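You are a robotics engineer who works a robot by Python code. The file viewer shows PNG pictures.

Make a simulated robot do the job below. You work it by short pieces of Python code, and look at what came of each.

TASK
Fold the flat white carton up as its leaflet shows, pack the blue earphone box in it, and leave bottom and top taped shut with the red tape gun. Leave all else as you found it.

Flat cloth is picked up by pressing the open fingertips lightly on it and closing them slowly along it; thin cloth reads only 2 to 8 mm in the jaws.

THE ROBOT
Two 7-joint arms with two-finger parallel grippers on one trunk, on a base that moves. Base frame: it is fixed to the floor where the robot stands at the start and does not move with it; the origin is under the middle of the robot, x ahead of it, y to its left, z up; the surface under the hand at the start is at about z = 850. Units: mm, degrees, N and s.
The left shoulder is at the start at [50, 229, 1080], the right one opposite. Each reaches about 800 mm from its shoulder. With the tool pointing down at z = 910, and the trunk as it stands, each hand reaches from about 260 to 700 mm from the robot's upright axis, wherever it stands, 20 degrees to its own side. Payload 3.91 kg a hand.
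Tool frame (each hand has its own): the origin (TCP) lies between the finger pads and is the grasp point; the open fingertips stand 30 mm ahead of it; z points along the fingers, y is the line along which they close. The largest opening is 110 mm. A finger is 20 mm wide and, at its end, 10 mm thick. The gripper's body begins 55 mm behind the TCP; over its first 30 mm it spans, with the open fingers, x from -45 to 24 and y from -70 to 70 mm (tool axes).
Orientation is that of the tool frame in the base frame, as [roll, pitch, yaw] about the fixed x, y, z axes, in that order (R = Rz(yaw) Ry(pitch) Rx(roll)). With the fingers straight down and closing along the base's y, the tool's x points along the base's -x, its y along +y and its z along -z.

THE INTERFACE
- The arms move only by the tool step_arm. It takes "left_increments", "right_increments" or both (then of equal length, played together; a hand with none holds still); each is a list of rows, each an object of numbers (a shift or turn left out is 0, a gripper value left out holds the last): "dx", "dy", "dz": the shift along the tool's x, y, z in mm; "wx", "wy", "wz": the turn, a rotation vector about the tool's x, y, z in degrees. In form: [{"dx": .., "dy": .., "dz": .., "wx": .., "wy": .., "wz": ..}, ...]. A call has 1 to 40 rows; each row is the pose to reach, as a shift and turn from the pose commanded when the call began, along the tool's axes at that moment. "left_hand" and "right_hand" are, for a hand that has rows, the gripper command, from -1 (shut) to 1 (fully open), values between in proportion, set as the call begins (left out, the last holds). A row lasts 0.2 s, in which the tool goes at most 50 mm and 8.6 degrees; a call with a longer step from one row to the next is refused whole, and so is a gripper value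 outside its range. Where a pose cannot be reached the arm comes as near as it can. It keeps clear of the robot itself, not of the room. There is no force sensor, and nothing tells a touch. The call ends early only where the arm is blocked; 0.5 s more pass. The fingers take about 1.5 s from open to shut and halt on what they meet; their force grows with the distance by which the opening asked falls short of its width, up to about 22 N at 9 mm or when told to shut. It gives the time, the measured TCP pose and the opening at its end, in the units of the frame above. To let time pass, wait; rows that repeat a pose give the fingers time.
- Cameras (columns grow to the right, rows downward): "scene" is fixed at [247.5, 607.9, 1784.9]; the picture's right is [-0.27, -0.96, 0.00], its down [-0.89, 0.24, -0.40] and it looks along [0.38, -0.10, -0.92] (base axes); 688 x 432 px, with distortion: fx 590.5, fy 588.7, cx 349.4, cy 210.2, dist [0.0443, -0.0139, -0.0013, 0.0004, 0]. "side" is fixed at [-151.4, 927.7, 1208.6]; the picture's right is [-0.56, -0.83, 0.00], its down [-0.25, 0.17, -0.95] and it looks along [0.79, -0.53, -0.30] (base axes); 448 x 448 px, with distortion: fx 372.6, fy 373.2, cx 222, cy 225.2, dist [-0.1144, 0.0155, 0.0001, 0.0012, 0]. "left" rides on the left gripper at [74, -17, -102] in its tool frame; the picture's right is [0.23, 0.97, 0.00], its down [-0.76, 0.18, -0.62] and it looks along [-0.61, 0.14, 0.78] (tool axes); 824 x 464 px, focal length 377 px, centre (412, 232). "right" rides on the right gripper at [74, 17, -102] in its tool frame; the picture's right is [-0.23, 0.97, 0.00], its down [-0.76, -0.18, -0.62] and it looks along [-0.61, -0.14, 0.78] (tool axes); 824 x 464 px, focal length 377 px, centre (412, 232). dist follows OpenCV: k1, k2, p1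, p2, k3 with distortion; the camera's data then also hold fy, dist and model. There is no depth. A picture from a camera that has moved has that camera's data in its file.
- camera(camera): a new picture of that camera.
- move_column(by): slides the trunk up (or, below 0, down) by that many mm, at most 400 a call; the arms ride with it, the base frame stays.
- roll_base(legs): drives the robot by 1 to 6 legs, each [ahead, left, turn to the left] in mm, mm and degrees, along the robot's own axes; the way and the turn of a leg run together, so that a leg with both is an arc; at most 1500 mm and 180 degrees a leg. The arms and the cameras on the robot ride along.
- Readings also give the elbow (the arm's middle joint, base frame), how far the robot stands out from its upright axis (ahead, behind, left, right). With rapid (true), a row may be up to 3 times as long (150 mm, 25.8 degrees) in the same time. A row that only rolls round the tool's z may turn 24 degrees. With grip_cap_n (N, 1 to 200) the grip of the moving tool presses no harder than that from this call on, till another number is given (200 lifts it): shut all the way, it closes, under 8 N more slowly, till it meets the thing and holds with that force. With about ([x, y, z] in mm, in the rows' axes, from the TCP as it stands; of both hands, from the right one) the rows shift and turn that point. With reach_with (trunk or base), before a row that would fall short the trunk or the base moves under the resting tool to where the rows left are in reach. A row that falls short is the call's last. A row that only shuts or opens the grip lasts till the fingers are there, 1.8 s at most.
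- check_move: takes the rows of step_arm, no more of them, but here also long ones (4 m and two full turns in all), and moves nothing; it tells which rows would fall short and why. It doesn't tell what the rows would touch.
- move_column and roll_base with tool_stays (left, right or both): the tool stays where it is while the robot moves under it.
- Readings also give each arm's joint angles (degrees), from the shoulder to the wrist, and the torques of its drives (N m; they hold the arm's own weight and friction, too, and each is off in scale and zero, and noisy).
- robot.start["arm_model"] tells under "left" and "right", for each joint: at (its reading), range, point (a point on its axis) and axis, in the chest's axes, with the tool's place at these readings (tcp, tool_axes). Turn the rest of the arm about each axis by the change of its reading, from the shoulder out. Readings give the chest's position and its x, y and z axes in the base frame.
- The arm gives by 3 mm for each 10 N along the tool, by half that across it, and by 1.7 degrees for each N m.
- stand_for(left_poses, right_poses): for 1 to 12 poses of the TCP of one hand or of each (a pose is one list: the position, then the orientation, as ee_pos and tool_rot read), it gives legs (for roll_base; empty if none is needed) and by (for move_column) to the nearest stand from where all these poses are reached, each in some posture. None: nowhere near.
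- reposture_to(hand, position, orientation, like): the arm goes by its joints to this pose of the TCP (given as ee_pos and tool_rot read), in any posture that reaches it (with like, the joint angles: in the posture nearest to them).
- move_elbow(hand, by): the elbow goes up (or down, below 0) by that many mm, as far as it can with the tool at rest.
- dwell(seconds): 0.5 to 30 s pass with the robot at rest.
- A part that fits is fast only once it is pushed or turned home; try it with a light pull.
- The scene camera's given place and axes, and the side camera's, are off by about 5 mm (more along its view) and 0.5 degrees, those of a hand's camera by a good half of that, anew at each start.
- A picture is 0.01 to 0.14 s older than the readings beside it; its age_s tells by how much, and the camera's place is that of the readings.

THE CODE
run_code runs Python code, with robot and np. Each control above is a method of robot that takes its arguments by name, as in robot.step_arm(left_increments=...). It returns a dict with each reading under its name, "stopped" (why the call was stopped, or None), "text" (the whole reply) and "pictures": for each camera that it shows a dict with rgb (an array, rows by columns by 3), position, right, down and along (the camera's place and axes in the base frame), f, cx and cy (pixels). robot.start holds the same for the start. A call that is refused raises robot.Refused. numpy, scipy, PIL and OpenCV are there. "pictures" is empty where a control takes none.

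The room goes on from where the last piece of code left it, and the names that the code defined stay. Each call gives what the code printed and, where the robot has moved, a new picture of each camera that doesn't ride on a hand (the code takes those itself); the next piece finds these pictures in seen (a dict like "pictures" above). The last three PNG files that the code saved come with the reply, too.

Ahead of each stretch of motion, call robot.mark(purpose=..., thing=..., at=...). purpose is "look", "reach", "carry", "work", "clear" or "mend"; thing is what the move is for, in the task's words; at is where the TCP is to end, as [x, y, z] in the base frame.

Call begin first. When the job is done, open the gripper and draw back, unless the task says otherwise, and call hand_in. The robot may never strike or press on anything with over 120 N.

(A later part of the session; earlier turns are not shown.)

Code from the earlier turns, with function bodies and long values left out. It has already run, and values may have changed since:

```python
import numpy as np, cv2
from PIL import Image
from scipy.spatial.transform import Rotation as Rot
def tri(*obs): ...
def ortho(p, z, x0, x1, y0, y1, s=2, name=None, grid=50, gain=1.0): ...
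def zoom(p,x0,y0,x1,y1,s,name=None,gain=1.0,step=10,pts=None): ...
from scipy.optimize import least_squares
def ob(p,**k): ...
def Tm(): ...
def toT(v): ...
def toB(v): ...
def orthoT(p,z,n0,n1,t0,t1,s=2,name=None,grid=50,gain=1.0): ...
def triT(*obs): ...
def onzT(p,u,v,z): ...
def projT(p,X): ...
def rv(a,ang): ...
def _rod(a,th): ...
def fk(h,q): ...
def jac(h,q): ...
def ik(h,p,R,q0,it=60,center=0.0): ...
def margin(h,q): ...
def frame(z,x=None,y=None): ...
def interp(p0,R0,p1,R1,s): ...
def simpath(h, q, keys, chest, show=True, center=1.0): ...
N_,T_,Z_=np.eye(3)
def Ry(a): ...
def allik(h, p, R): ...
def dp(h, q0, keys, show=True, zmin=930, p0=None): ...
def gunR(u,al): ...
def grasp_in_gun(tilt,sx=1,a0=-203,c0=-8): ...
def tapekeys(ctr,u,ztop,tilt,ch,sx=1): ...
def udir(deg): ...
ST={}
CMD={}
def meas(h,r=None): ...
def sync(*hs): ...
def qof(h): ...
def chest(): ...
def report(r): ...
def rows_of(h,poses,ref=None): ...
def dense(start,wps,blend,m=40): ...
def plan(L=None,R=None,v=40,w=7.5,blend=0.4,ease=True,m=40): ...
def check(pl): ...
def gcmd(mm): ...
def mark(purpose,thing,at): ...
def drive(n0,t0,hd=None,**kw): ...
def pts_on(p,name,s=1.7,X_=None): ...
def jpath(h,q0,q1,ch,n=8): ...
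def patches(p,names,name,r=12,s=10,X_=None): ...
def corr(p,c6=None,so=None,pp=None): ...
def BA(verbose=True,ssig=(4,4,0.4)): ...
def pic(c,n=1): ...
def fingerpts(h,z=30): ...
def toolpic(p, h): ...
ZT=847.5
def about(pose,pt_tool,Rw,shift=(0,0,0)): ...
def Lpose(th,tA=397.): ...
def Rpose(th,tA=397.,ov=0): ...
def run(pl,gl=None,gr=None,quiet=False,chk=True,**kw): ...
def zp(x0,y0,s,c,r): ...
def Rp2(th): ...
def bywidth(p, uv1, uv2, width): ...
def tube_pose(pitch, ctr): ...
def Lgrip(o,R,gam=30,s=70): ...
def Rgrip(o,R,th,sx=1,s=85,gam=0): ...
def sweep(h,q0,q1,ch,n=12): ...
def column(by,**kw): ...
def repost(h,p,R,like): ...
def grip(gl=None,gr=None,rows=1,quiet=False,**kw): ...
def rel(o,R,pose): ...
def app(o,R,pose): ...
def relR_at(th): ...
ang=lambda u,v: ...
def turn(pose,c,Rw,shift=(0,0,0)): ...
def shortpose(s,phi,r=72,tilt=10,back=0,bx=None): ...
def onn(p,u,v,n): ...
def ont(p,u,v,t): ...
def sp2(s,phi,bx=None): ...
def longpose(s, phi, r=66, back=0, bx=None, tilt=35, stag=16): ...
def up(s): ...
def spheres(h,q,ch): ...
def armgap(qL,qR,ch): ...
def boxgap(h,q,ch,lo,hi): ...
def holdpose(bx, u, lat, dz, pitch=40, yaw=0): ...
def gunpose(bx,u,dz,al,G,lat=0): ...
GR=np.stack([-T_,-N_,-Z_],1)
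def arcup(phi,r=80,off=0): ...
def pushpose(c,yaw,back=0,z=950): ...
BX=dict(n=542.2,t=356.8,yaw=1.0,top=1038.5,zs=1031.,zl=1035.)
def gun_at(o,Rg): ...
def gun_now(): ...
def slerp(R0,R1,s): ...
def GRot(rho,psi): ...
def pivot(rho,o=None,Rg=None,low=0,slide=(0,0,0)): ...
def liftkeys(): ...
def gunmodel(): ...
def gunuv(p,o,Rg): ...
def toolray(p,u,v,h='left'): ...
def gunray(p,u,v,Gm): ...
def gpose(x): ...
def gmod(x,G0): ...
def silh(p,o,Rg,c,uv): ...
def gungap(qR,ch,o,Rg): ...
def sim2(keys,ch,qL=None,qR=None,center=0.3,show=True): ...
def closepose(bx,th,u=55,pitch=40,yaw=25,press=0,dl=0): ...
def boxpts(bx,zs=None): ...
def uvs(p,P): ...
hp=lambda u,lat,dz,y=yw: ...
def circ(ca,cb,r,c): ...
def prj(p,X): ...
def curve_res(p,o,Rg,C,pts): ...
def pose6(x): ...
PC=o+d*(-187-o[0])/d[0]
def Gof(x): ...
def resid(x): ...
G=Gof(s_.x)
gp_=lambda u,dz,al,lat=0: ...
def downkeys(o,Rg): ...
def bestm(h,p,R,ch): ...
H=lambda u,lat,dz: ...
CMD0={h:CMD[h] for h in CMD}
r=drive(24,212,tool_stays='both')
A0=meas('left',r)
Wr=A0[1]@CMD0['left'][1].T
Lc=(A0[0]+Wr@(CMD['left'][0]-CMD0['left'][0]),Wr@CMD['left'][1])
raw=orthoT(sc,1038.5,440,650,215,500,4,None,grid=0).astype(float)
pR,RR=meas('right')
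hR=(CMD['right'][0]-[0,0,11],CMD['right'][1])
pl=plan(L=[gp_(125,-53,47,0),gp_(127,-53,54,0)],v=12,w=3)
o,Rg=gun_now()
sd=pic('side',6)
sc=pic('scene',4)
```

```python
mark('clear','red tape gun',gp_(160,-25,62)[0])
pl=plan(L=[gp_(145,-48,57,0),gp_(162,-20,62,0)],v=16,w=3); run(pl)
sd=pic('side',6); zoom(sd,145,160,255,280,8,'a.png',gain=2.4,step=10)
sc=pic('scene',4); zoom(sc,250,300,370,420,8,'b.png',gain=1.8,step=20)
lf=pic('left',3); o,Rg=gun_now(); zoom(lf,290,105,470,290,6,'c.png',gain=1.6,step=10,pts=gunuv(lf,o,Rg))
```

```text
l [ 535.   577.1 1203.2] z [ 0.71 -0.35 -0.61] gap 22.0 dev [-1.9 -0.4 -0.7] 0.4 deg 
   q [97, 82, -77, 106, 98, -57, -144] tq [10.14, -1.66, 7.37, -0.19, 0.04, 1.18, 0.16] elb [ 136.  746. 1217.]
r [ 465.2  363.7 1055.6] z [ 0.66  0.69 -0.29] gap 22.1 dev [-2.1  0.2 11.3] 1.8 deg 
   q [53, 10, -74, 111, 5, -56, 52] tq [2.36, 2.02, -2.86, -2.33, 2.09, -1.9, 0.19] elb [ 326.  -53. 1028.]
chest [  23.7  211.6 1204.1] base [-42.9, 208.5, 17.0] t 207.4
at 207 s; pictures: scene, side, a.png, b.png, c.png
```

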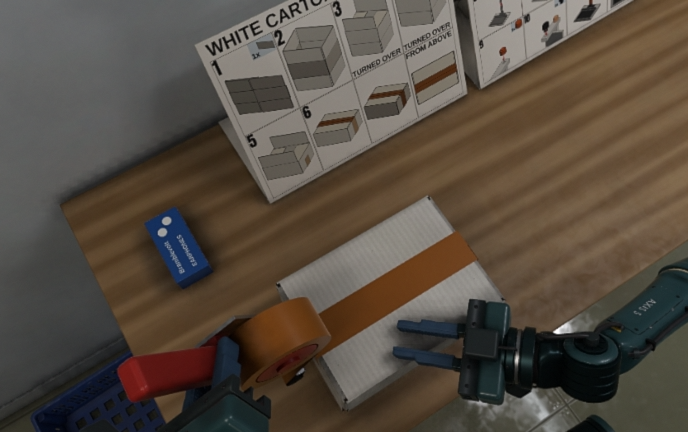

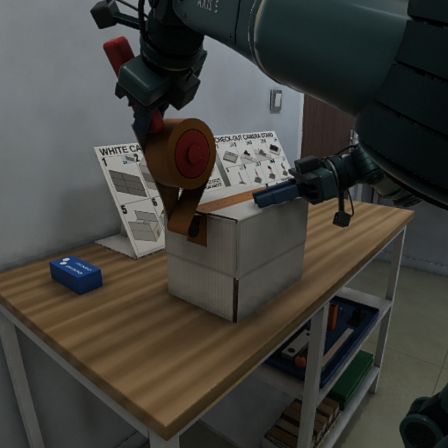

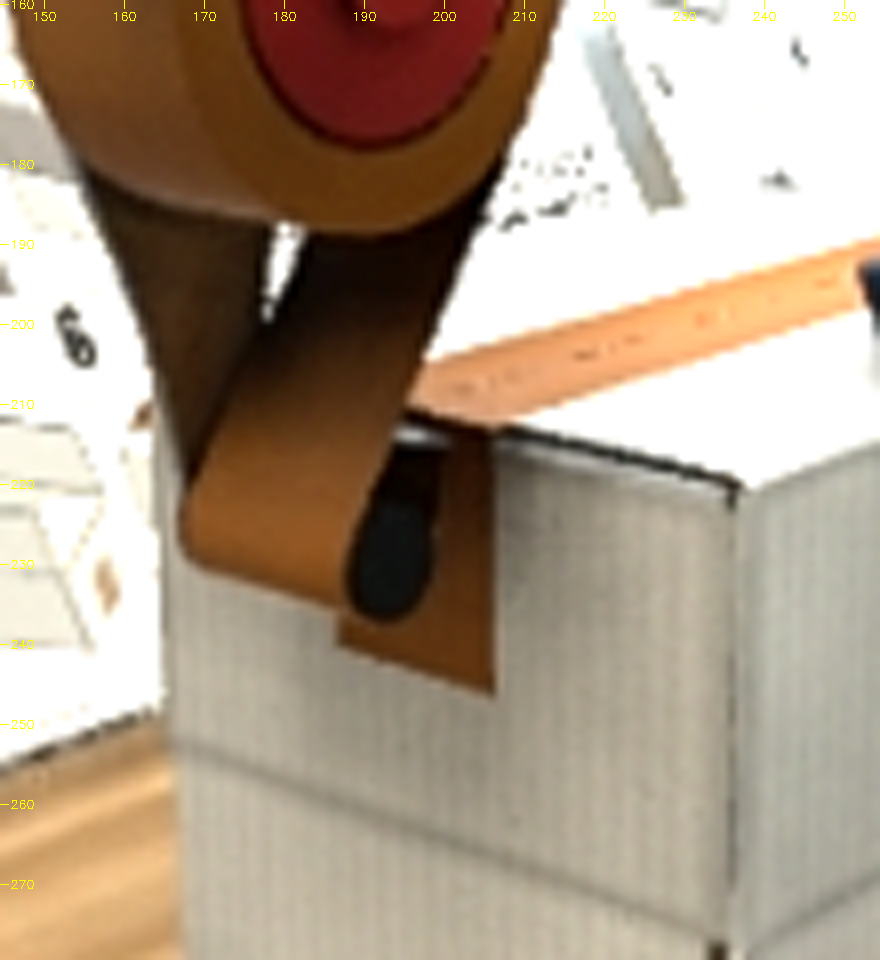

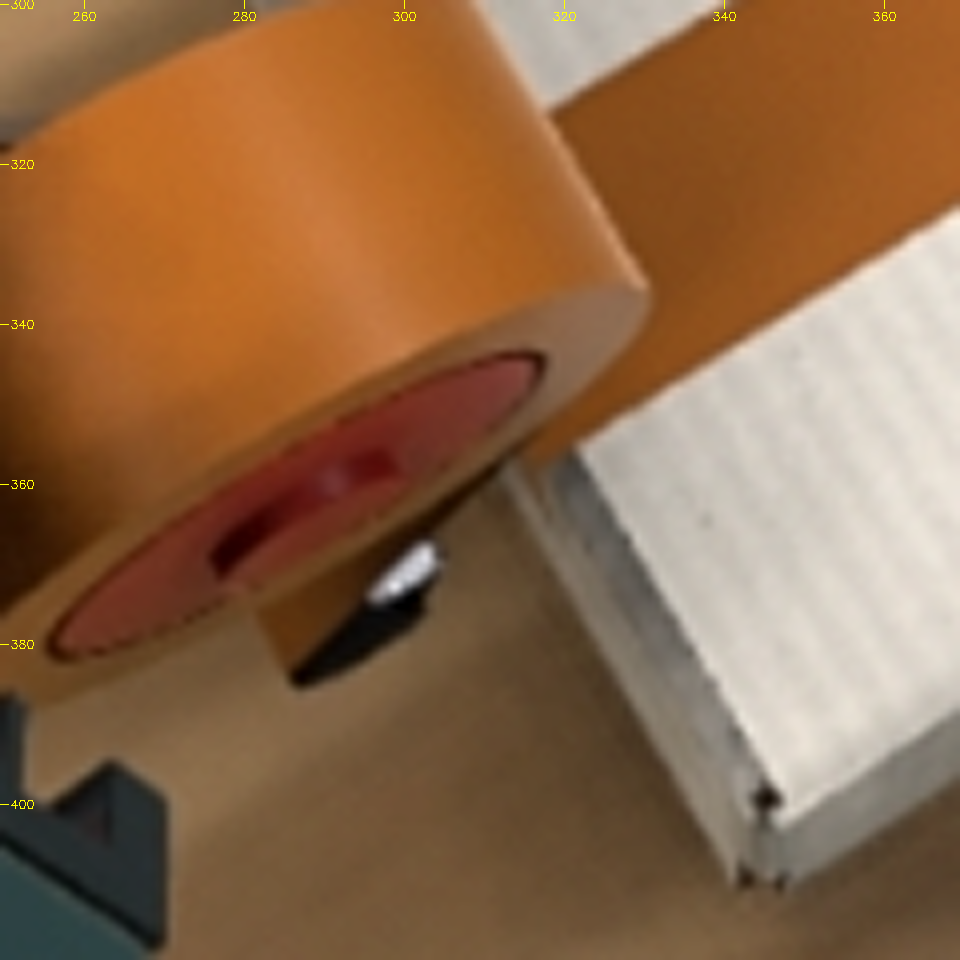

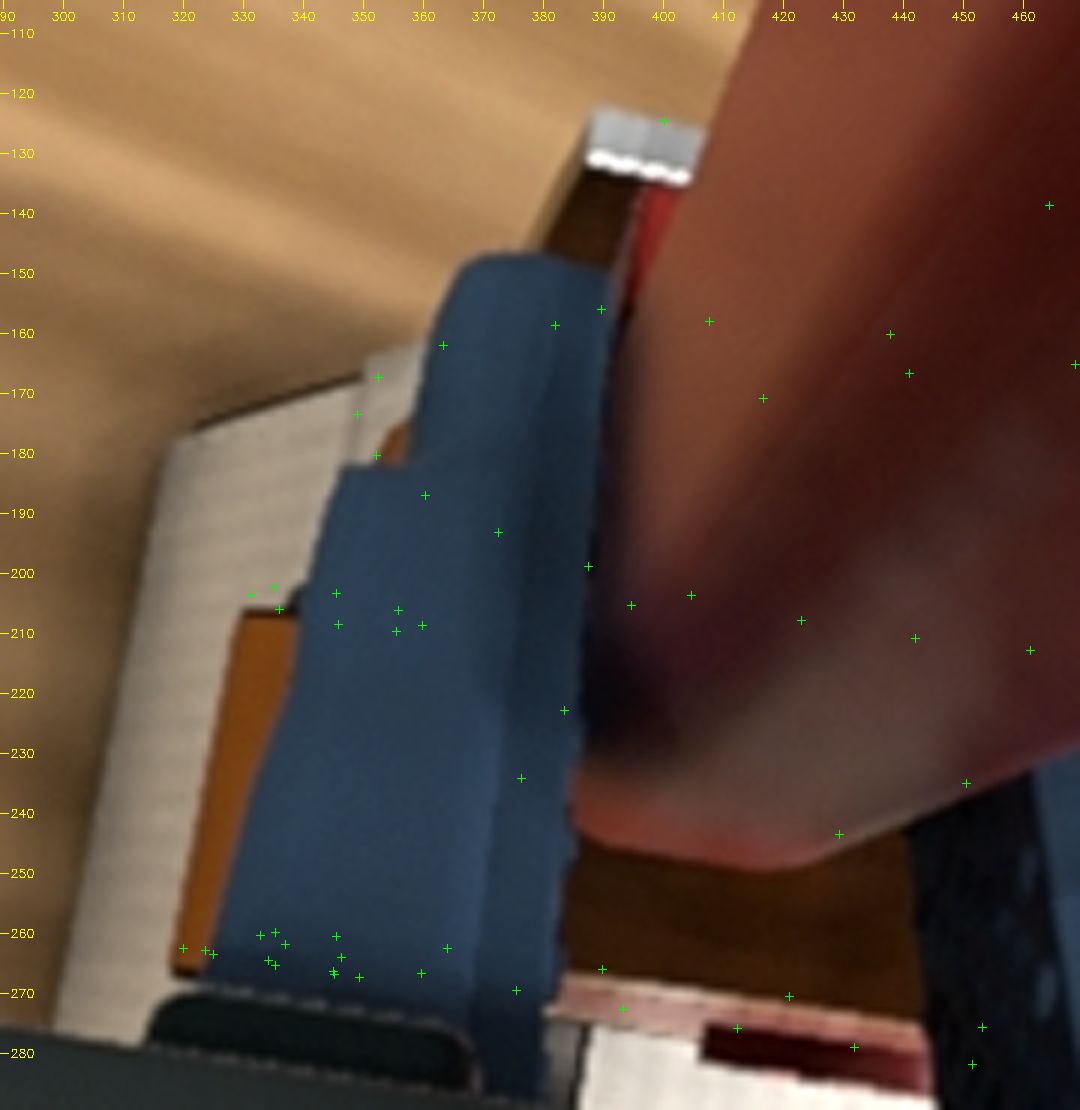

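```python
Gold=G
def resid(x):
    Gx=Gof(x); p,R=meas('left'); Rg=R@Gx[1].T; o=p-Rg@Gx[0]; r_=[]
    r_+=list(prj(lf,[o+Rg@[0,12.5,26]])[0]-[329.5,206])+list(prj(lf,[o+Rg@[0,12.5,-26]])[0]-[318.3,266.8])
    r_+=list((prj(lf,[o+Rg@PC])[0]-[388.5,122.3])*0.5)+[x[0]+192.6]
    return np.array(r_)
s_=least_squares(resid,[-192.6,-10,0]); print(s_.x.round(1),s_.fun.round(1)); G=Gof(s_.x)
keysC=[('a',gp_(165,18,70),H(18,-62,22)),('b',gp_(135,48,80),holdpose(BX,-70,-72,40,28,37)),('c',gp_(75,50,88),holdpose(BX,-200,-82,35,34,29)),('d',gp_(15,50,90),holdpose(BX,-352,-80,0,40,22))]
mark('clear','white carton',keysC[-1][2][0])
pl=plan(L=[k[1] for k in keysC],R=[k[2] for k in keysC],v=40,w=6); run(pl)
rt=pic('right',3); zoom(rt,520,0,824,240,4,'a.png',gain=1.3,step=20)
sd=pic('side',3); zoom(sd,140,160,330,340,5,'b.png',gain=1.6,step=20)
```

```text
[-192.6   -9.8   -0.6] [ 0.9 -0.3  0.3  0.5  0.3  0.   0. ]
l [ 534.   336.4 1280.1] z [ 0.72 -0.01 -0.69] gap 22.0 dev [ 0.3  0.2 -1. ] 0.2 deg 
   q [116, 37, -81, 107, 74, -90, -112] tq [14.31, -0.57, 6.49, -1.55, -0.97, 0.44, 0.02] elb [ 309.  611. 1316.]
r [ 441.9   -5.2 1067.8] z [ 0.71  0.28 -0.65] gap 22.1 dev [-0.3 -2.5  2.4] 0.3 deg 
   q [44, 74, -44, 142, 49, -63, 47] tq [6.51, 3.97, 5.36, 0.21, -0.65, 0.59, 0.24] elb [ 151. -310. 1140.]
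chest [  23.7  212.2 1203.2] base [-42.9, 208.5, 17.1] t 210.9
at 211 s; pictures: scene, side, a.png, b.png
```

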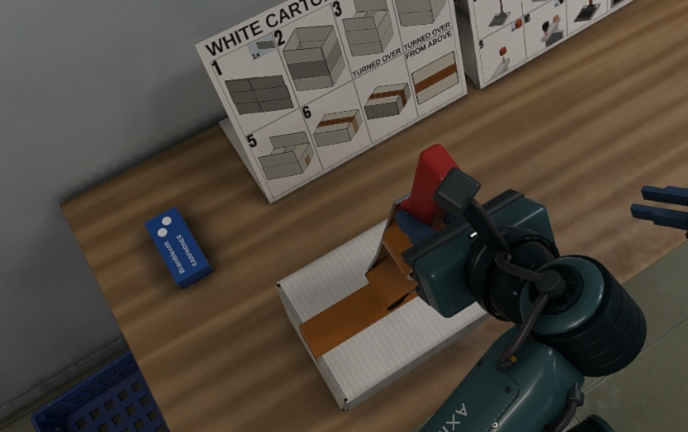

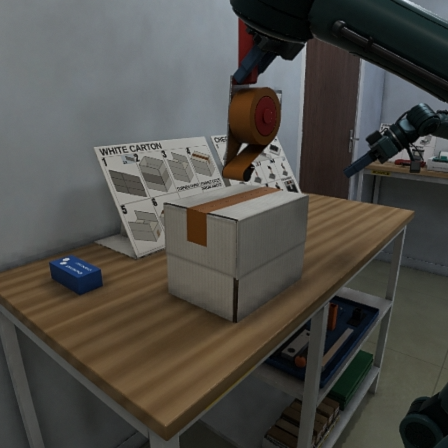

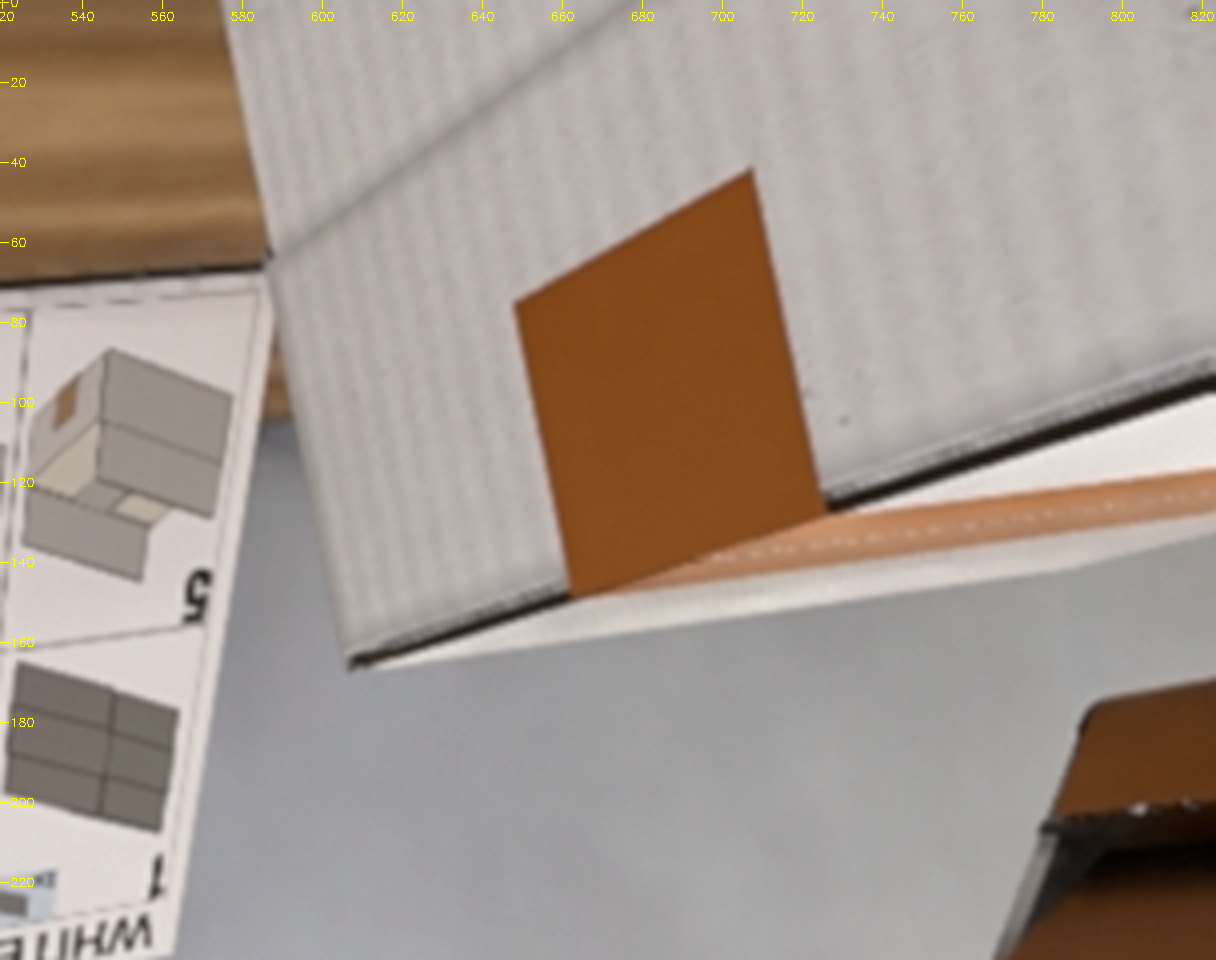

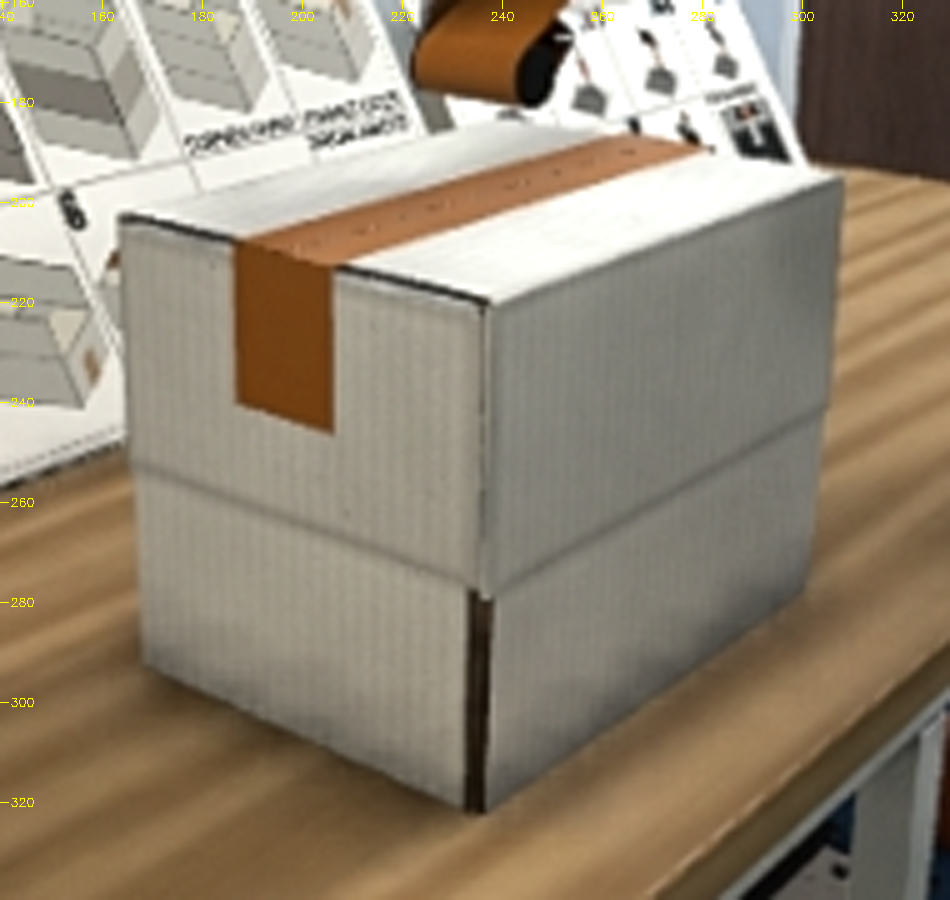

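```python
for uv in ((648,75),(707.5,41.5),(662,149)): print(ont(rt,*uv,231.7))
GT=np.array([630,-310,877.]); GRT=GR.copy()
mark('carry','red tape gun',gun_at(GT,GRT)[0])
r=drive(65,-118); sync(); report(r)
def downkeys(o,Rg):
    K=[('u3',o+np.array((-65,205,110.)),GRot(90,-52)),('u2',o+np.array((-62,190,62.)),GRot(82,-22)),('u1',o+np.array((-42,140,24.)),GRot(65,-3))]
    for rho,s_ in ((50,(-20,90,8)),(46,(-17,78,-1)),(30,(-6,38,-1)),(15,(0,10,-1)),(0,(0,0,0))): K.append(('piv%d'%rho,)+pivot(rho,o,Rg,slide=s_))
    return K
DK=downkeys(GT,GRT); keys=[(k[0],*gun_at(k[1],k[2]),chest()) for k in DK]
res=dp('left',qof('left'),keys)
sim2([(k[0],k[1:3],None) for k in keys],chest(),center=0.5)
pl=plan(L=[k[1:3] for k in keys],v=30,w=6); check(pl)
```

```text
[565.4 231.7 975.8]
[517.4 231.7 976.7]
[ 566.4  231.7 1035.7]
l [ 576.2    5.5 1279.7] z [ 0.72 -0.02 -0.69] gap 22.0 dev [0. 0. 0.] 0.0 deg 
   q [116, 37, -81, 107, 74, -90, -112] tq [14.42, -0.6, 6.36, -1.41, -0.97, 0.39, 0.09] elb [ 352.  280. 1320.]
r [ 484.3 -334.7 1067.2] z [ 0.71  0.28 -0.65] gap 22.1 dev [0. 0. 0.] 0.0 deg 
   q [44, 74, -44, 142, 49, -63, 47] tq [6.41, 4.4, 5.15, 0.06, -0.68, 0.6, 0.24] elb [ 195. -642. 1142.]
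chest [  66.5 -116.4 1202.8] base [97.9, -90.6, 17.0] t 214.3
l u3       q [ 120   -5 -105   79   81 -101  -65] marg 14 jump 15 elb [ 385   65 1351] wr [ 469 -221 1311]
l u2       q [ 114  -14 -116   53   97 -104  -55] marg 9 jump 9 elb [ 392   21 1315] wr [ 560 -225 1280]
l u1       q [ 105   -9 -110   45  101 -101  -44] marg 11 jump 4 elb [ 412   48 1273] wr [ 621 -168 1257]
l piv50    q [  97   -8 -104   39  101  -91  -44] marg 15 jump 10 elb [ 419   51 1236] wr [ 642 -150 1223]
l piv46    q [  95   -5 -101   41  100  -88  -44] marg 18 jump 3 elb [ 423   65 1225] wr [ 645 -137 1208]
l piv30    q [ 89   3 -97  47 105 -74 -48] marg 22 jump 7 elb [ 427  111 1196] wr [ 656  -81 1165]
l piv15    q [ 81   9 -92  48 110 -64 -58] marg 32 jump 11 elb [ 422  140 1151] wr [ 662  -33 1103]
l piv0     q [ 70  11 -85  43 120 -58 -75] marg 34 jump 18 elb [ 407  153 1100] wr [ 662   14 1024]
  cost 995
u3      L [ 120   -5 -106   79   82 -100  -65] m15 e0 R [ 45  74 -45 142  49 -62  48] m2 e0 arm (133, (9, 9)) gun (135, (2, 17)) Relb [ 195 -640 1145]
u2      L [ 111  -13 -110   53   91 -107  -55] m8 e0 R [ 46  75 -46 142  49 -62  48] m2 e0 arm (131, (9, 14)) gun (144, (2, 17)) Relb [ 195 -641 1146]
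u1      L [ 102   -8 -104   45   95 -103  -44] m9 e0 R [ 47  75 -47 142  49 -62  48] m2 e0 arm (158, (9, 14)) gun (171, (2, 17)) Relb [ 195 -641 1148]
piv50   L [ 95  -7 -97  39  95 -93 -44] m16 e0 R [ 47  75 -47 142  49 -62  48] m2 e0 arm (176, (11, 17)) gun (175, (2, 17)) Relb [ 195 -641 1148]
piv46   L [ 92  -5 -94  41  93 -90 -44] m18 e0 R [ 47  75 -47 142  49 -62  48] m2 e0 arm (179, (11, 17)) gun (179, (2, 17)) Relb [ 195 -641 1148]
piv30   L [ 84   4 -86  47  93 -79 -47] m23 e0 R [ 48  75 -48 142  49 -62  48] m2 e0 arm (191, (11, 17)) gun (183, (2, 17)) Relb [ 195 -641 1149]
piv15   L [ 75   8 -78  48  96 -70 -56] m31 e0 R [ 48  75 -48 142  49 -62  48] m2 e0 arm (230, (11, 17)) gun (186, (0, 17)) Relb [ 195 -641 1150]
piv0    L [ 64  10 -68  43 102 -64 -73] m33 e0 R [ 48  75 -48 142  49 -62  48] m2 e0 arm (268, (11, 17)) gun (186, (0, 17)) Relb [ 195 -641 1150]
check (28 rows): every row is in reach
at 214 s; pictures: scene, side
```

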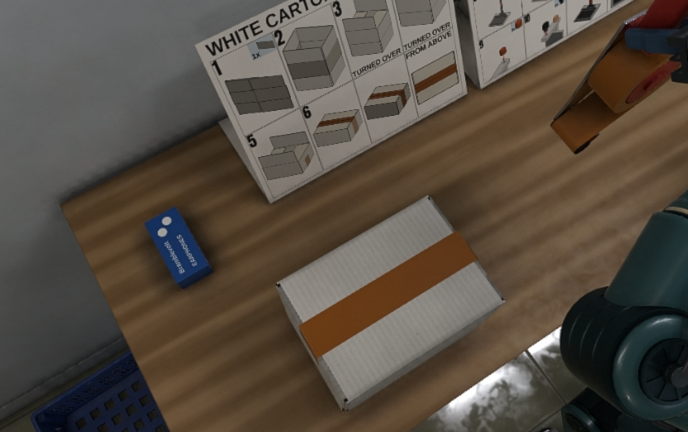

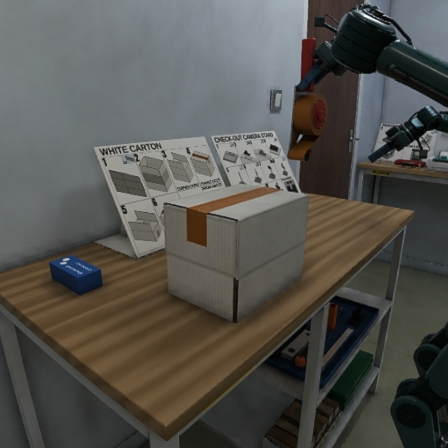

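```python
pl=plan(L=[k[1:3] for k in keys],v=30,w=5.5); run(pl)
o,Rg=gun_now(); print(o.round(1),Rg.round(3))
lf=pic('left',2); sc=pic('scene',3)
Image.fromarray(np.clip(lf['rgb']*1.5,0,255).astype(np.uint8)).save('a.png')
zoom(sc,500,30,688,190,6,'b.png',gain=1.5,pts=gunuv(sc,o,Rg))
```

```text
l [ 663.6 -119.3  887.5] z [ 0.   -0.69 -0.72] gap 22.0 dev [ 0.9 -1.9  0.7] 0.3 deg 
   q [66, 11, -74, 43, 108, -61, -73] tq [16.54, -0.65, 3.6, 1.38, 0.11, 0.23, -0.06] elb [ 404.  150. 1084.]
r [ 483.9 -334.3 1067.7] z [ 0.71  0.27 -0.65] gap 22.1 dev [-0.4  0.4  0.5] 0.1 deg 
   q [44, 74, -44, 142, 50, -63, 47] tq [6.06, 4.01, 5.15, -0.06, -0.78, 0.74, 0.25] elb [ 192. -638. 1144.]
chest [  65.8 -116.5 1201. ] base [98.0, -90.6, 17.0] t 220.7
[ 631.8 -312.   877.4] [[ 0.005 -1.    -0.001]
 [-1.    -0.005  0.002]
 [-0.002  0.001 -1.   ]]
at 221 s; pictures: scene, side, a.png, b.png
```

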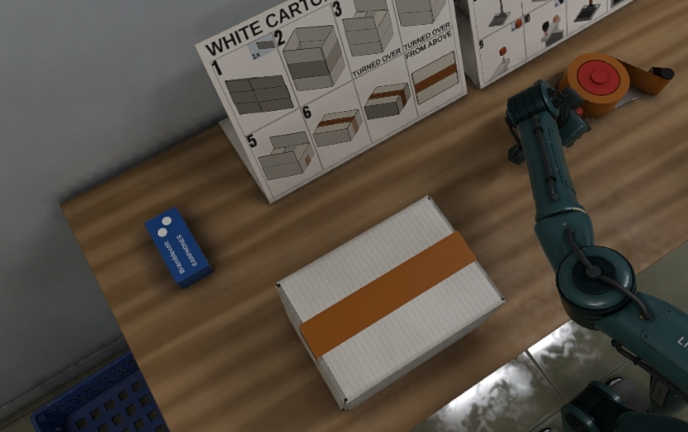

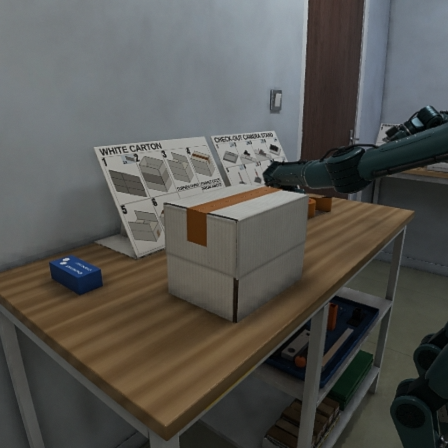

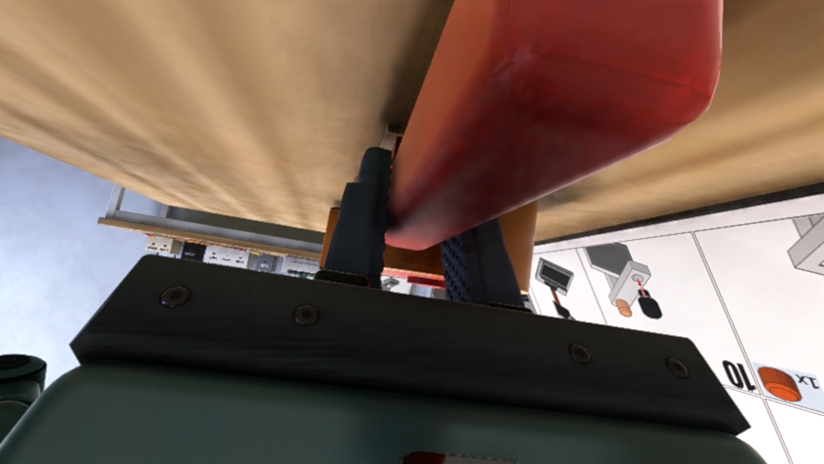

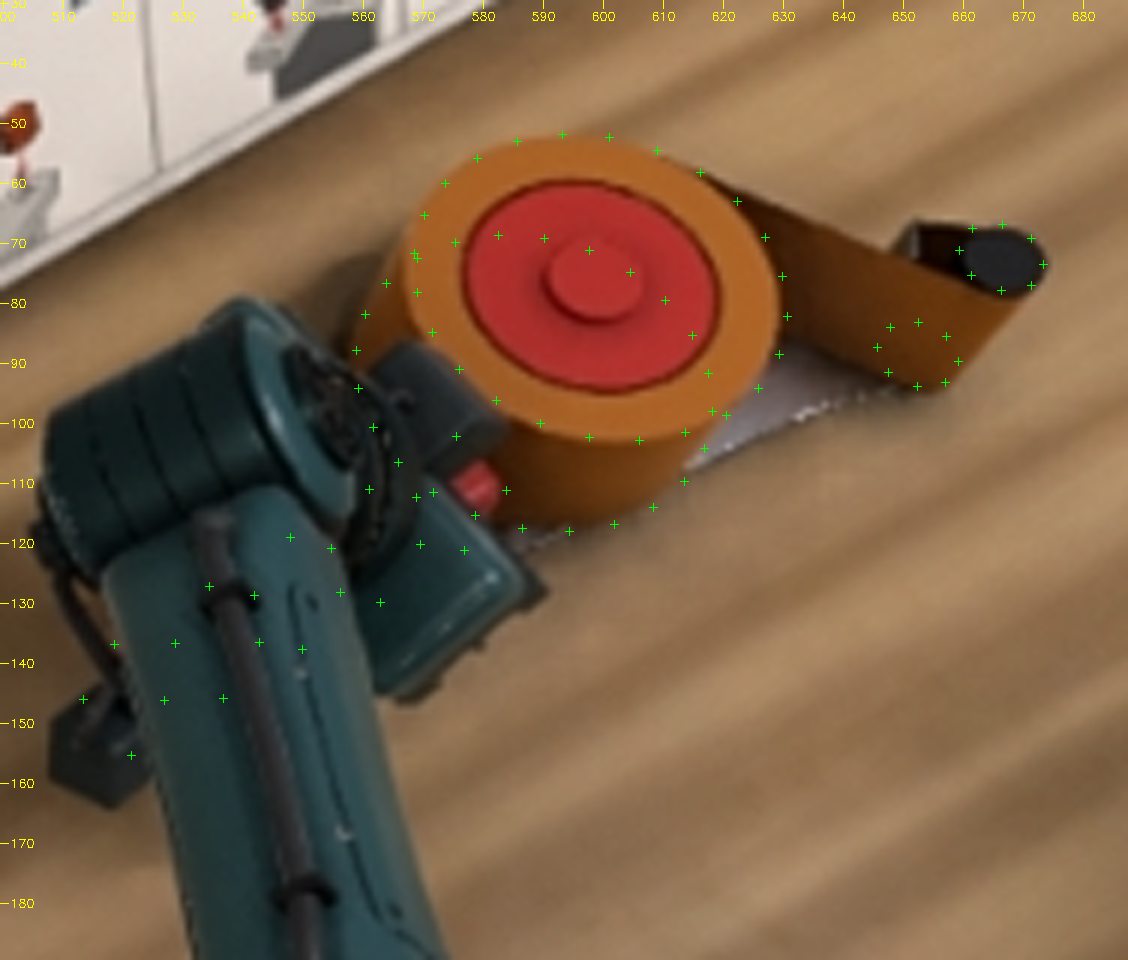

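```python
sc=pic('scene',5); sd=pic('side',5)
zoom(sc,135,195,225,300,10,'a.png',gain=1.5,step=10); zoom(sd,40,245,115,305,13,'b.png',gain=1.8,step=10)
print('leaflet left foot',onzT(sc,270.5,202,ZT))
def clamp(s,C,th,gapd=0,yaw=0,beta=30):
    # s=+1 left hand; th: roll of the carton about t
    Rb=rv(Z_,yaw); x=rv(T_,th)@rv(T_,beta)@(-Z_); R=Rb@frame(-s*T_,x=x)
    return np.array(C,float)+Rb@(s*T_*(122.3+30+gapd)),R
chF=np.array([66,354,1125.])
for beta in (-35,35):
  for dirn in (1,-1):
    print('beta',beta,'dir',dirn)
    for h,s in (('left',1),('right',-1)):
        keys=[('c',*clamp(s,(542,354,962),0,beta=beta),chF)]+[('r%d'%a,*clamp(s,(542,354,1005),dirn*a,beta=beta),chF) for a in (10,90,170)]+[('e',*clamp(s,(542,354,924),dirn*180,beta=beta),chF)]
        if h=='left':
            Q,E=allik(h,keys[0][1]-chF,keys[0][2]); ok=(Q[:,5]<0)&(Q[:,1]<100)&(Q[:,4]>-20)&(Q[:,2]<60); Q=Q[ok];E=E[ok]
            i=np.abs(E[:,2]+chF[2]-1060).argmin(); simpath(h,Q[i],[k[:3] for k in keys],chF,center=0.5)
```

```text
leaflet left foot [815.6 398.8 847.5]
beta -35 dir 1
l c          q [  36.   47.  -40.   87.  145.  -67. -121.] minmarg 19 err 0 elbow [260. 800. 956.] wrist [542. 696. 962.]
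l r10        q [  35.   43.  -28.   91.  137.  -69. -100.] minmarg 27 err 0 elbow [262. 789. 944.] wrist [ 542.  696. 1005.]
l r90        q [ 29.  30. -10.  91. 120. -81. -11.] minmarg 33 err 0 elbow [264. 735. 898.] wrist [ 542.  696. 1005.]
l r170       q [ 29.  29. -10.  91. 120. -81.  70.] minmarg 34 err 0 elbow [264. 733. 897.] wrist [ 542.  696. 1005.]
l e          q [ 24.  27. -11.  83. 118. -84.  67.] minmarg 31 err 0 elbow [246. 719. 878.] wrist [542. 696. 924.]
beta -35 dir -1
l c          q [  36.   47.  -40.   87.  145.  -67. -121.] minmarg 19 err 0 elbow [260. 800. 956.] wrist [542. 696. 962.]
l r10        q [  33.   41.  -24.   91.  133.  -71. -118.] minmarg 31 err 0 elbow [262. 779. 934.] wrist [ 542.  696. 1005.]
l r90        q [  29.    8.   13.   91.   98. -102. -172.] minmarg 0 err 39 elbow [283. 629. 867.] wrist [ 542.  696. 1005.]
l r170       q [  31.    1.   19.   91.   92. -109. -172.] minmarg 0 err 315 elbow [292. 597. 870.] wrist [ 541.  696. 1005.]
l e          q [  25.    3.   17.   83.   91. -107. -172.] minmarg 0 err 399 elbow [264. 606. 853.] wrist [541. 696. 926.]
beta 35 dir 1
l c          q [ 38.  48. -43.  87. 147. -66. -53.] minmarg 17 err 0 elbow [262. 805. 963.] wrist [542. 696. 962.]
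l r10        q [ 36.  45. -31.  91. 139. -68. -32.] minmarg 25 err 0 elbow [263. 795. 952.] wrist [ 542.  696. 1005.]
l r90        q [ 29.  30. -11.  91. 121. -80.  59.] minmarg 31 err 0 elbow [264. 736. 899.] wrist [ 542.  696. 1005.]
l r170       q [ 30.  34. -15.  91. 125. -77. 137.] minmarg 34 err 0 elbow [262. 753. 910.] wrist [ 542.  696. 1005.]
l e          q [ 25.  32. -18.  83. 125. -79. 134.] minmarg 36 err 0 elbow [247. 743. 893.] wrist [542. 696. 924.]
beta 35 dir -1
l c          q [ 38.  48. -43.  87. 147. -66. -53.] minmarg 17 err 0 elbow [262. 805. 963.] wrist [542. 696. 962.]
l r10        q [ 35.  43. -28.  91. 137. -69. -50.] minmarg 27 err 0 elbow [263. 789. 945.] wrist [ 542.  696. 1005.]
l r90        q [  28.   24.   -4.   91.  114.  -86. -118.] minmarg 29 err 0 elbow [267. 709. 884.] wrist [ 542.  696. 1005.]
l r170       q [  30.    5.   16.   91.   95. -105. -172.] minmarg 0 err 72 elbow [287. 615. 868.] wrist [ 542.  696. 1005.]
l e          q [  25.    5.   15.   83.   93. -106. -172.] minmarg 0 err 156 elbow [262. 614. 852.] wrist [542. 696. 924.]
at 221 s; pictures: a.png, b.png
```

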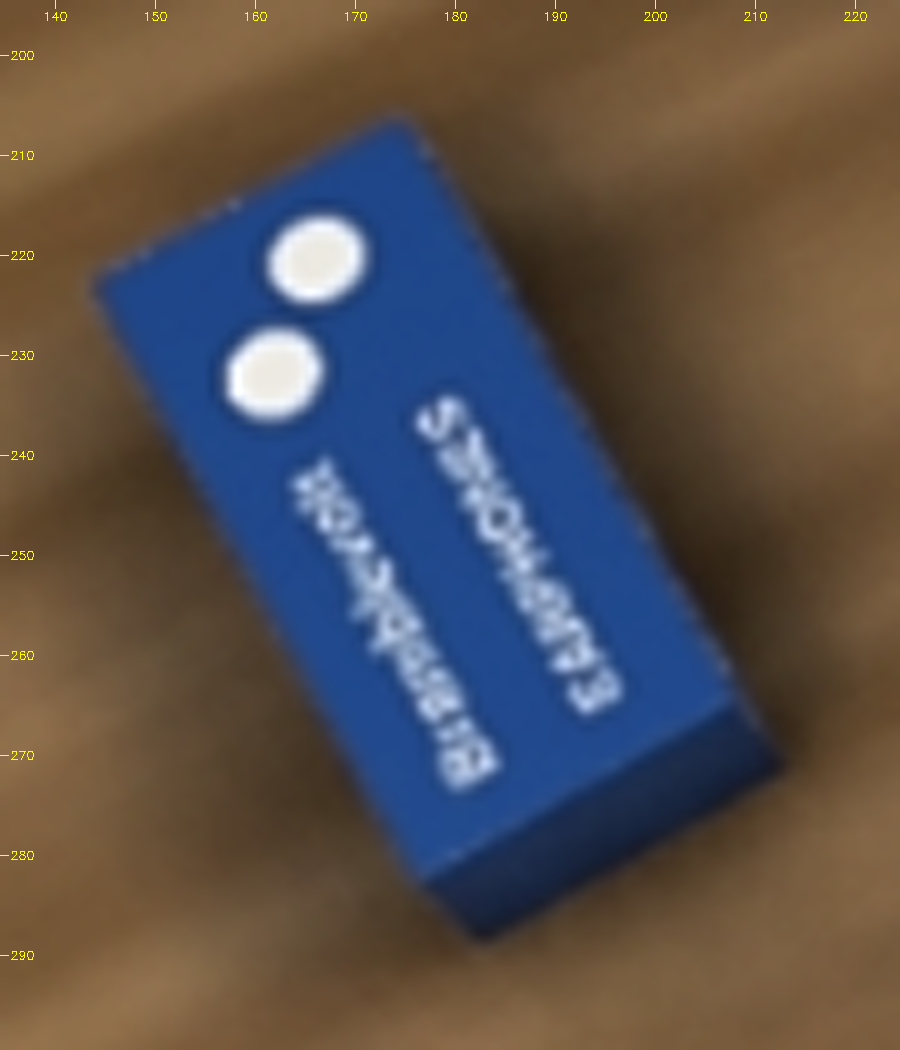

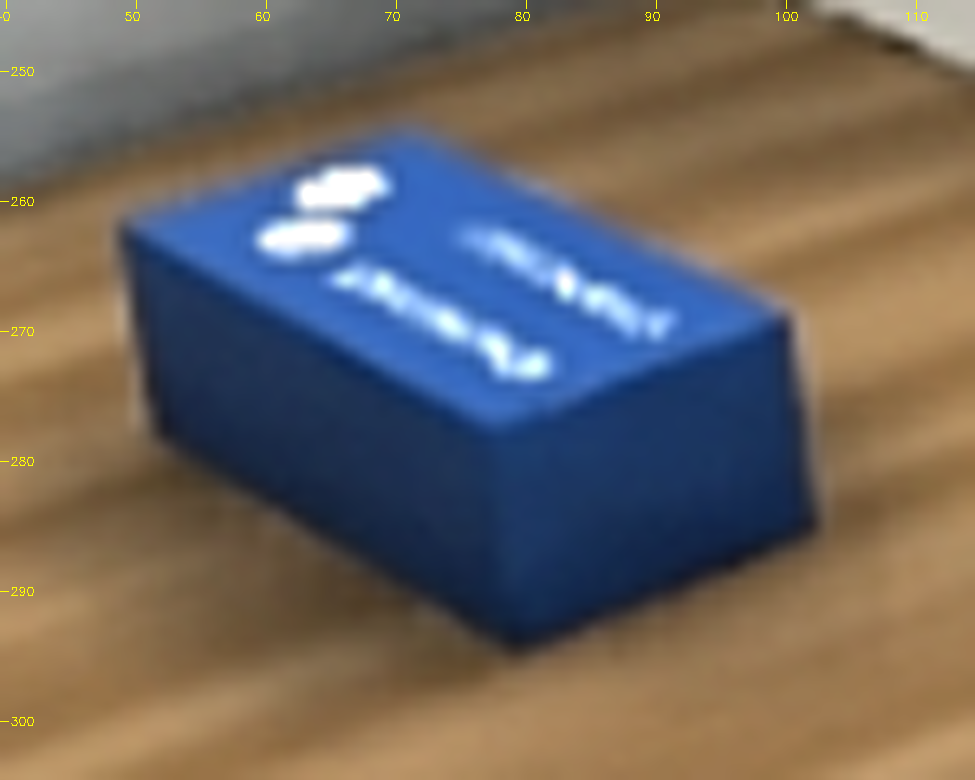

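```python
EP=[triT((sc,*a),(sd,*b))[0] for a,b in (((143.2,223),(48.5,261.7)),((174.7,205.7),(71,254.3)),((208,264),(100.3,268.5)),((176.3,282.5),(78,277.3)))]
EP=np.array(EP); print(EP.round(1),EP.mean(0).round(1))
def tablegap(h,q,ch):
    a,ra=spheres(h,q,ch); d=np.linalg.norm(np.maximum(np.maximum(np.array([383,-550,0])-a,a-np.array([1000,690,ZT])),0),axis=1)-ra; return round(d.min()),int(d.argmin())
def sim1(h,keys,q,center=0.3,box=None):
    for name,p,R,ch_ in keys:
        p0,R0,_,_=fk(h,q); p1=np.array(p,float)-ch_
        n=int(max(np.linalg.norm(p1-p0)/30,np.degrees(Rot.from_matrix(R@R0.T).magnitude())/8,1)); mm=999;em=0;tg=(999,0);bg=(999,0)
        for i in range(1,n+1):
            pi,Ri=interp(p0,R0,p1,R,i/n); q,e=ik(h,pi,Ri,q,it=14,center=center); mm=min(mm,margin(h,q).min());em=max(em,e); tg=min(tg,tablegap(h,q,ch_))
            if box: bg=min(bg,boxgap(h,q,ch_,*box))
        print(f'{h[0]} {name:6s}',q.round().astype(int),'m%.0f e%.0f'%(mm,em),'elb',(fk(h,q)[2][3]+ch_).round().astype(int),'table',tg,'box',bg)
    return q
box=((454,231.5,ZT),(630,476.5,1038.5)); c0=chest(); cF=np.array([66,354,1203.]); sh=cF-c0
for beta in (-35,35):
    print('beta',beta)
    pL=clamp(1,(542,354,1150),0,35,beta=beta); pR=clamp(-1,(542,354,1000),0,50,beta=beta)
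    up=(CMD['left'][0]+[0,10,70],CMD['left'][1])
    kL=[('up',*up,c0),('pre',pL[0]-sh,pL[1],c0),('pre2',*pL,cF),('dn',*clamp(1,(542,354,962),0,25,beta=beta),cF),('c',*clamp(1,(542,354,962),0,beta=beta),cF)]+[('r%d'%a,*clamp(1,(542,354,1005),a,beta=beta),cF) for a in (10,90,170)]+[('e',*clamp(1,(542,354,924),180,beta=beta),cF)]
    kR=[('pre',pR[0]-sh,pR[1],c0),('c',*clamp(-1,(542,354,962),0,beta=beta),cF)]+[('r%d'%a,*clamp(-1,(542,354,1005),a,beta=beta),cF) for a in (10,90,170)]+[('e',*clamp(-1,(542,354,924),180,beta=beta),cF)]
    sim1('left',kL,qof('left'),box=box); sim1('right',kR,qof('right'),box=box)
```

```text
[[877.  594.9 885.4]
 [877.6 539.  885.4]
 [759.5 539.6 885.1]
 [758.3 594.1 885.1]] [818.1 566.9 885.2]
beta -35
l up     [ 70  16 -71  53 105 -66 -64] m37 e0 elb [ 404  177 1106] table (49, 17) box (34, 3)
l pre    [ 36  40 -14  92 131 -78 -96] m33 e0 elb [ 274  309 1019] table (106, 17) box (12, 5)
l pre2   [ 36  38 -12  92 129 -80 -95] m35 e0 elb [ 276  772 1015] table (149, 3) box (106, 17)
l dn     [  23   26   -8   75  117  -89 -120] m26 e0 elb [242 716 952] table (12, 15) box (26, 17)
l c      [  22   24   -9   77  115  -87 -119] m28 e0 elb [242 705 946] table (12, 15) box (1, 17)
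l r10    [  24   26   -9   83  117  -85 -102] m30 e0 elb [246 715 954] table (50, 15) box (1, 17)
l r90    [ 24  29 -14  83 121 -82 -23] m31 e0 elb [246 730 962] table (48, 15) box (1, 17)
l r170   [ 24  30 -14  83 122 -81  56] m33 e0 elb [246 732 964] table (83, 12) box (1, 17)
l e      [ 23  26 -16  70 119 -85  53] m30 e0 elb [243 712 951] table (19, 12) box (1, 17)
r pre    [  25   34  -13   78  126  -86 -117] m4 e0 elb [ 242 -516  974] table (48, 15) box (521, 17)
r c      [  23   27  -13   77  119  -84 -120] m30 e0 elb [242  -9 953] table (12, 15) box (1, 17)
r r10    [  24   28  -13   83  120  -82 -103] m33 e0 elb [246 -18 960] table (50, 15) box (1, 17)
r r90    [ 24  30 -14  83 122 -81 -24] m33 e0 elb [246 -24 964] table (48, 15) box (1, 17)
r r170   [ 25  30 -15  83 122 -81  56] m34 e0 elb [246 -26 965] table (83, 11) box (1, 17)
r e      [ 23  26 -16  70 120 -85  53] m30 e0 elb [243  -5 951] table (19, 11) box (1, 17)
beta 35
l up     [ 70  16 -71  53 105 -66 -64] m37 e0 elb [ 404  177 1106] table (49, 17) box (34, 3)
l pre    [ 38  44 -19  92 135 -75 -29] m29 e0 elb [ 271  323 1033] table (106, 17) box (12, 5)
l pre2   [ 37  42 -16  92 133 -77 -28] m31 e0 elb [ 273  785 1027] table (165, 3) box (106, 17)
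l dn     [ 23  28 -12  75 120 -87 -51] m28 e0 elb [241 726 957] table (31, 15) box (26, 17)
l c      [ 23  26 -13  77 118 -85 -50] m30 e0 elb [242 715 952] table (31, 15) box (1, 17)
l r10    [ 24  28 -12  83 120 -83 -33] m32 e0 elb [246 725 960] table (86, 15) box (1, 17)
l r90    [ 25  30 -14  83 122 -81  46] m33 e0 elb [246 733 964] table (83, 12) box (1, 17)
l r170   [ 25  31 -17  83 124 -80 125] m34 e0 elb [247 740 969] table (94, 5) box (1, 17)
l e      [ 23  28 -19  70 122 -83 122] m32 e0 elb [244 721 956] table (19, 11) box (1, 17)
r pre    [ 27  40 -23  78 135 -81 -52] m6 e0 elb [ 243 -541  996] table (67, 15) box (521, 17)
r c      [ 25  32 -21  77 126 -79 -53] m34 e0 elb [244 -31 967] table (31, 15) box (1, 17)
r r10    [ 26  33 -20  83 126 -78 -36] m37 e0 elb [247 -40 975] table (86, 15) box (1, 17)
r r90    [ 25  31 -16  83 123 -80  45] m35 e0 elb [247 -30 968] table (83, 11) box (1, 17)
r r170   [ 25  32 -18  83 125 -79 125] m35 e0 elb [247 -34 970] table (93, 5) box (1, 17)
r e      [ 24  28 -20  70 123 -83 122] m32 e0 elb [244 -14 957] table (19, 12) box (1, 17)
at 221 s; pictures: none, as the robot has not moved
```

```python
beta=35
pL=clamp(1,(542,354,1180),0,30,beta=beta); pR=clamp(-1,(542,354,990),0,50,beta=beta)
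pLn=(pL[0]-sh,pL[1]); pRn=(pR[0]-sh,pR[1])
mark('clear','red tape gun',pLn[0])
grip(gl=50,quiet=True)
up=(CMD['left'][0]+[0,8,65],CMD['left'][1]); up2=interp(*up,*pLn,0.55); up2=(np.array([625,-50,1100.]),up2[1])
pl=plan(L=[up,up2,pLn],R=[interp(*CMD['right'],*pRn,f) for f in (0.15,0.6,1)],v=42,w=8)
run(pl,gr=50)
q=qof('left'); print([boxgap('left',q,chest()+[0,d,0],*box) for d in range(0,480,60)],[boxgap('right',qof('right'),chest()+[0,d,0],*box) for d in (470,)])
sc=pic('scene',4); zoom(sc,500,30,688,190,6,'b.png',gain=1.5,pts=gunuv(sc,np.array([631.8,-312,877]),GR))
```

```text
l [ 541.    64.4 1175.9] z [-0. -1.  0.] gap 49.8 dev [-0.7 -1.5 -2.1] 0.2 deg 
   q [47, 53, -34, 94, 147, -68, -34] tq [11.82, 4.22, 5.3, 1.78, 0.63, 0.2, -0.05] elb [ 272.  351. 1084.]
r [ 541.4 -318.4  990.8] z [-0.  1.  0.] gap 50.2 dev [-0.3  0.4  2.8] 0.2 deg 
   q [33, 47, -38, 77, 146, -77, -60] tq [10.03, 5.09, 5.58, 2.92, 0.77, 0.11, 0.3] elb [ 249. -563. 1023.]
chest [  66.3 -116.5 1201.5] base [98.0, -90.6, 17.0] t 224.3
[(59, 6), (53, 15), (53, 15), (53, 15), (53, 15), (53, 15), (76, 15), (109, 12)] [(51, 17)]
at 224 s; pictures: scene, side, b.png
```

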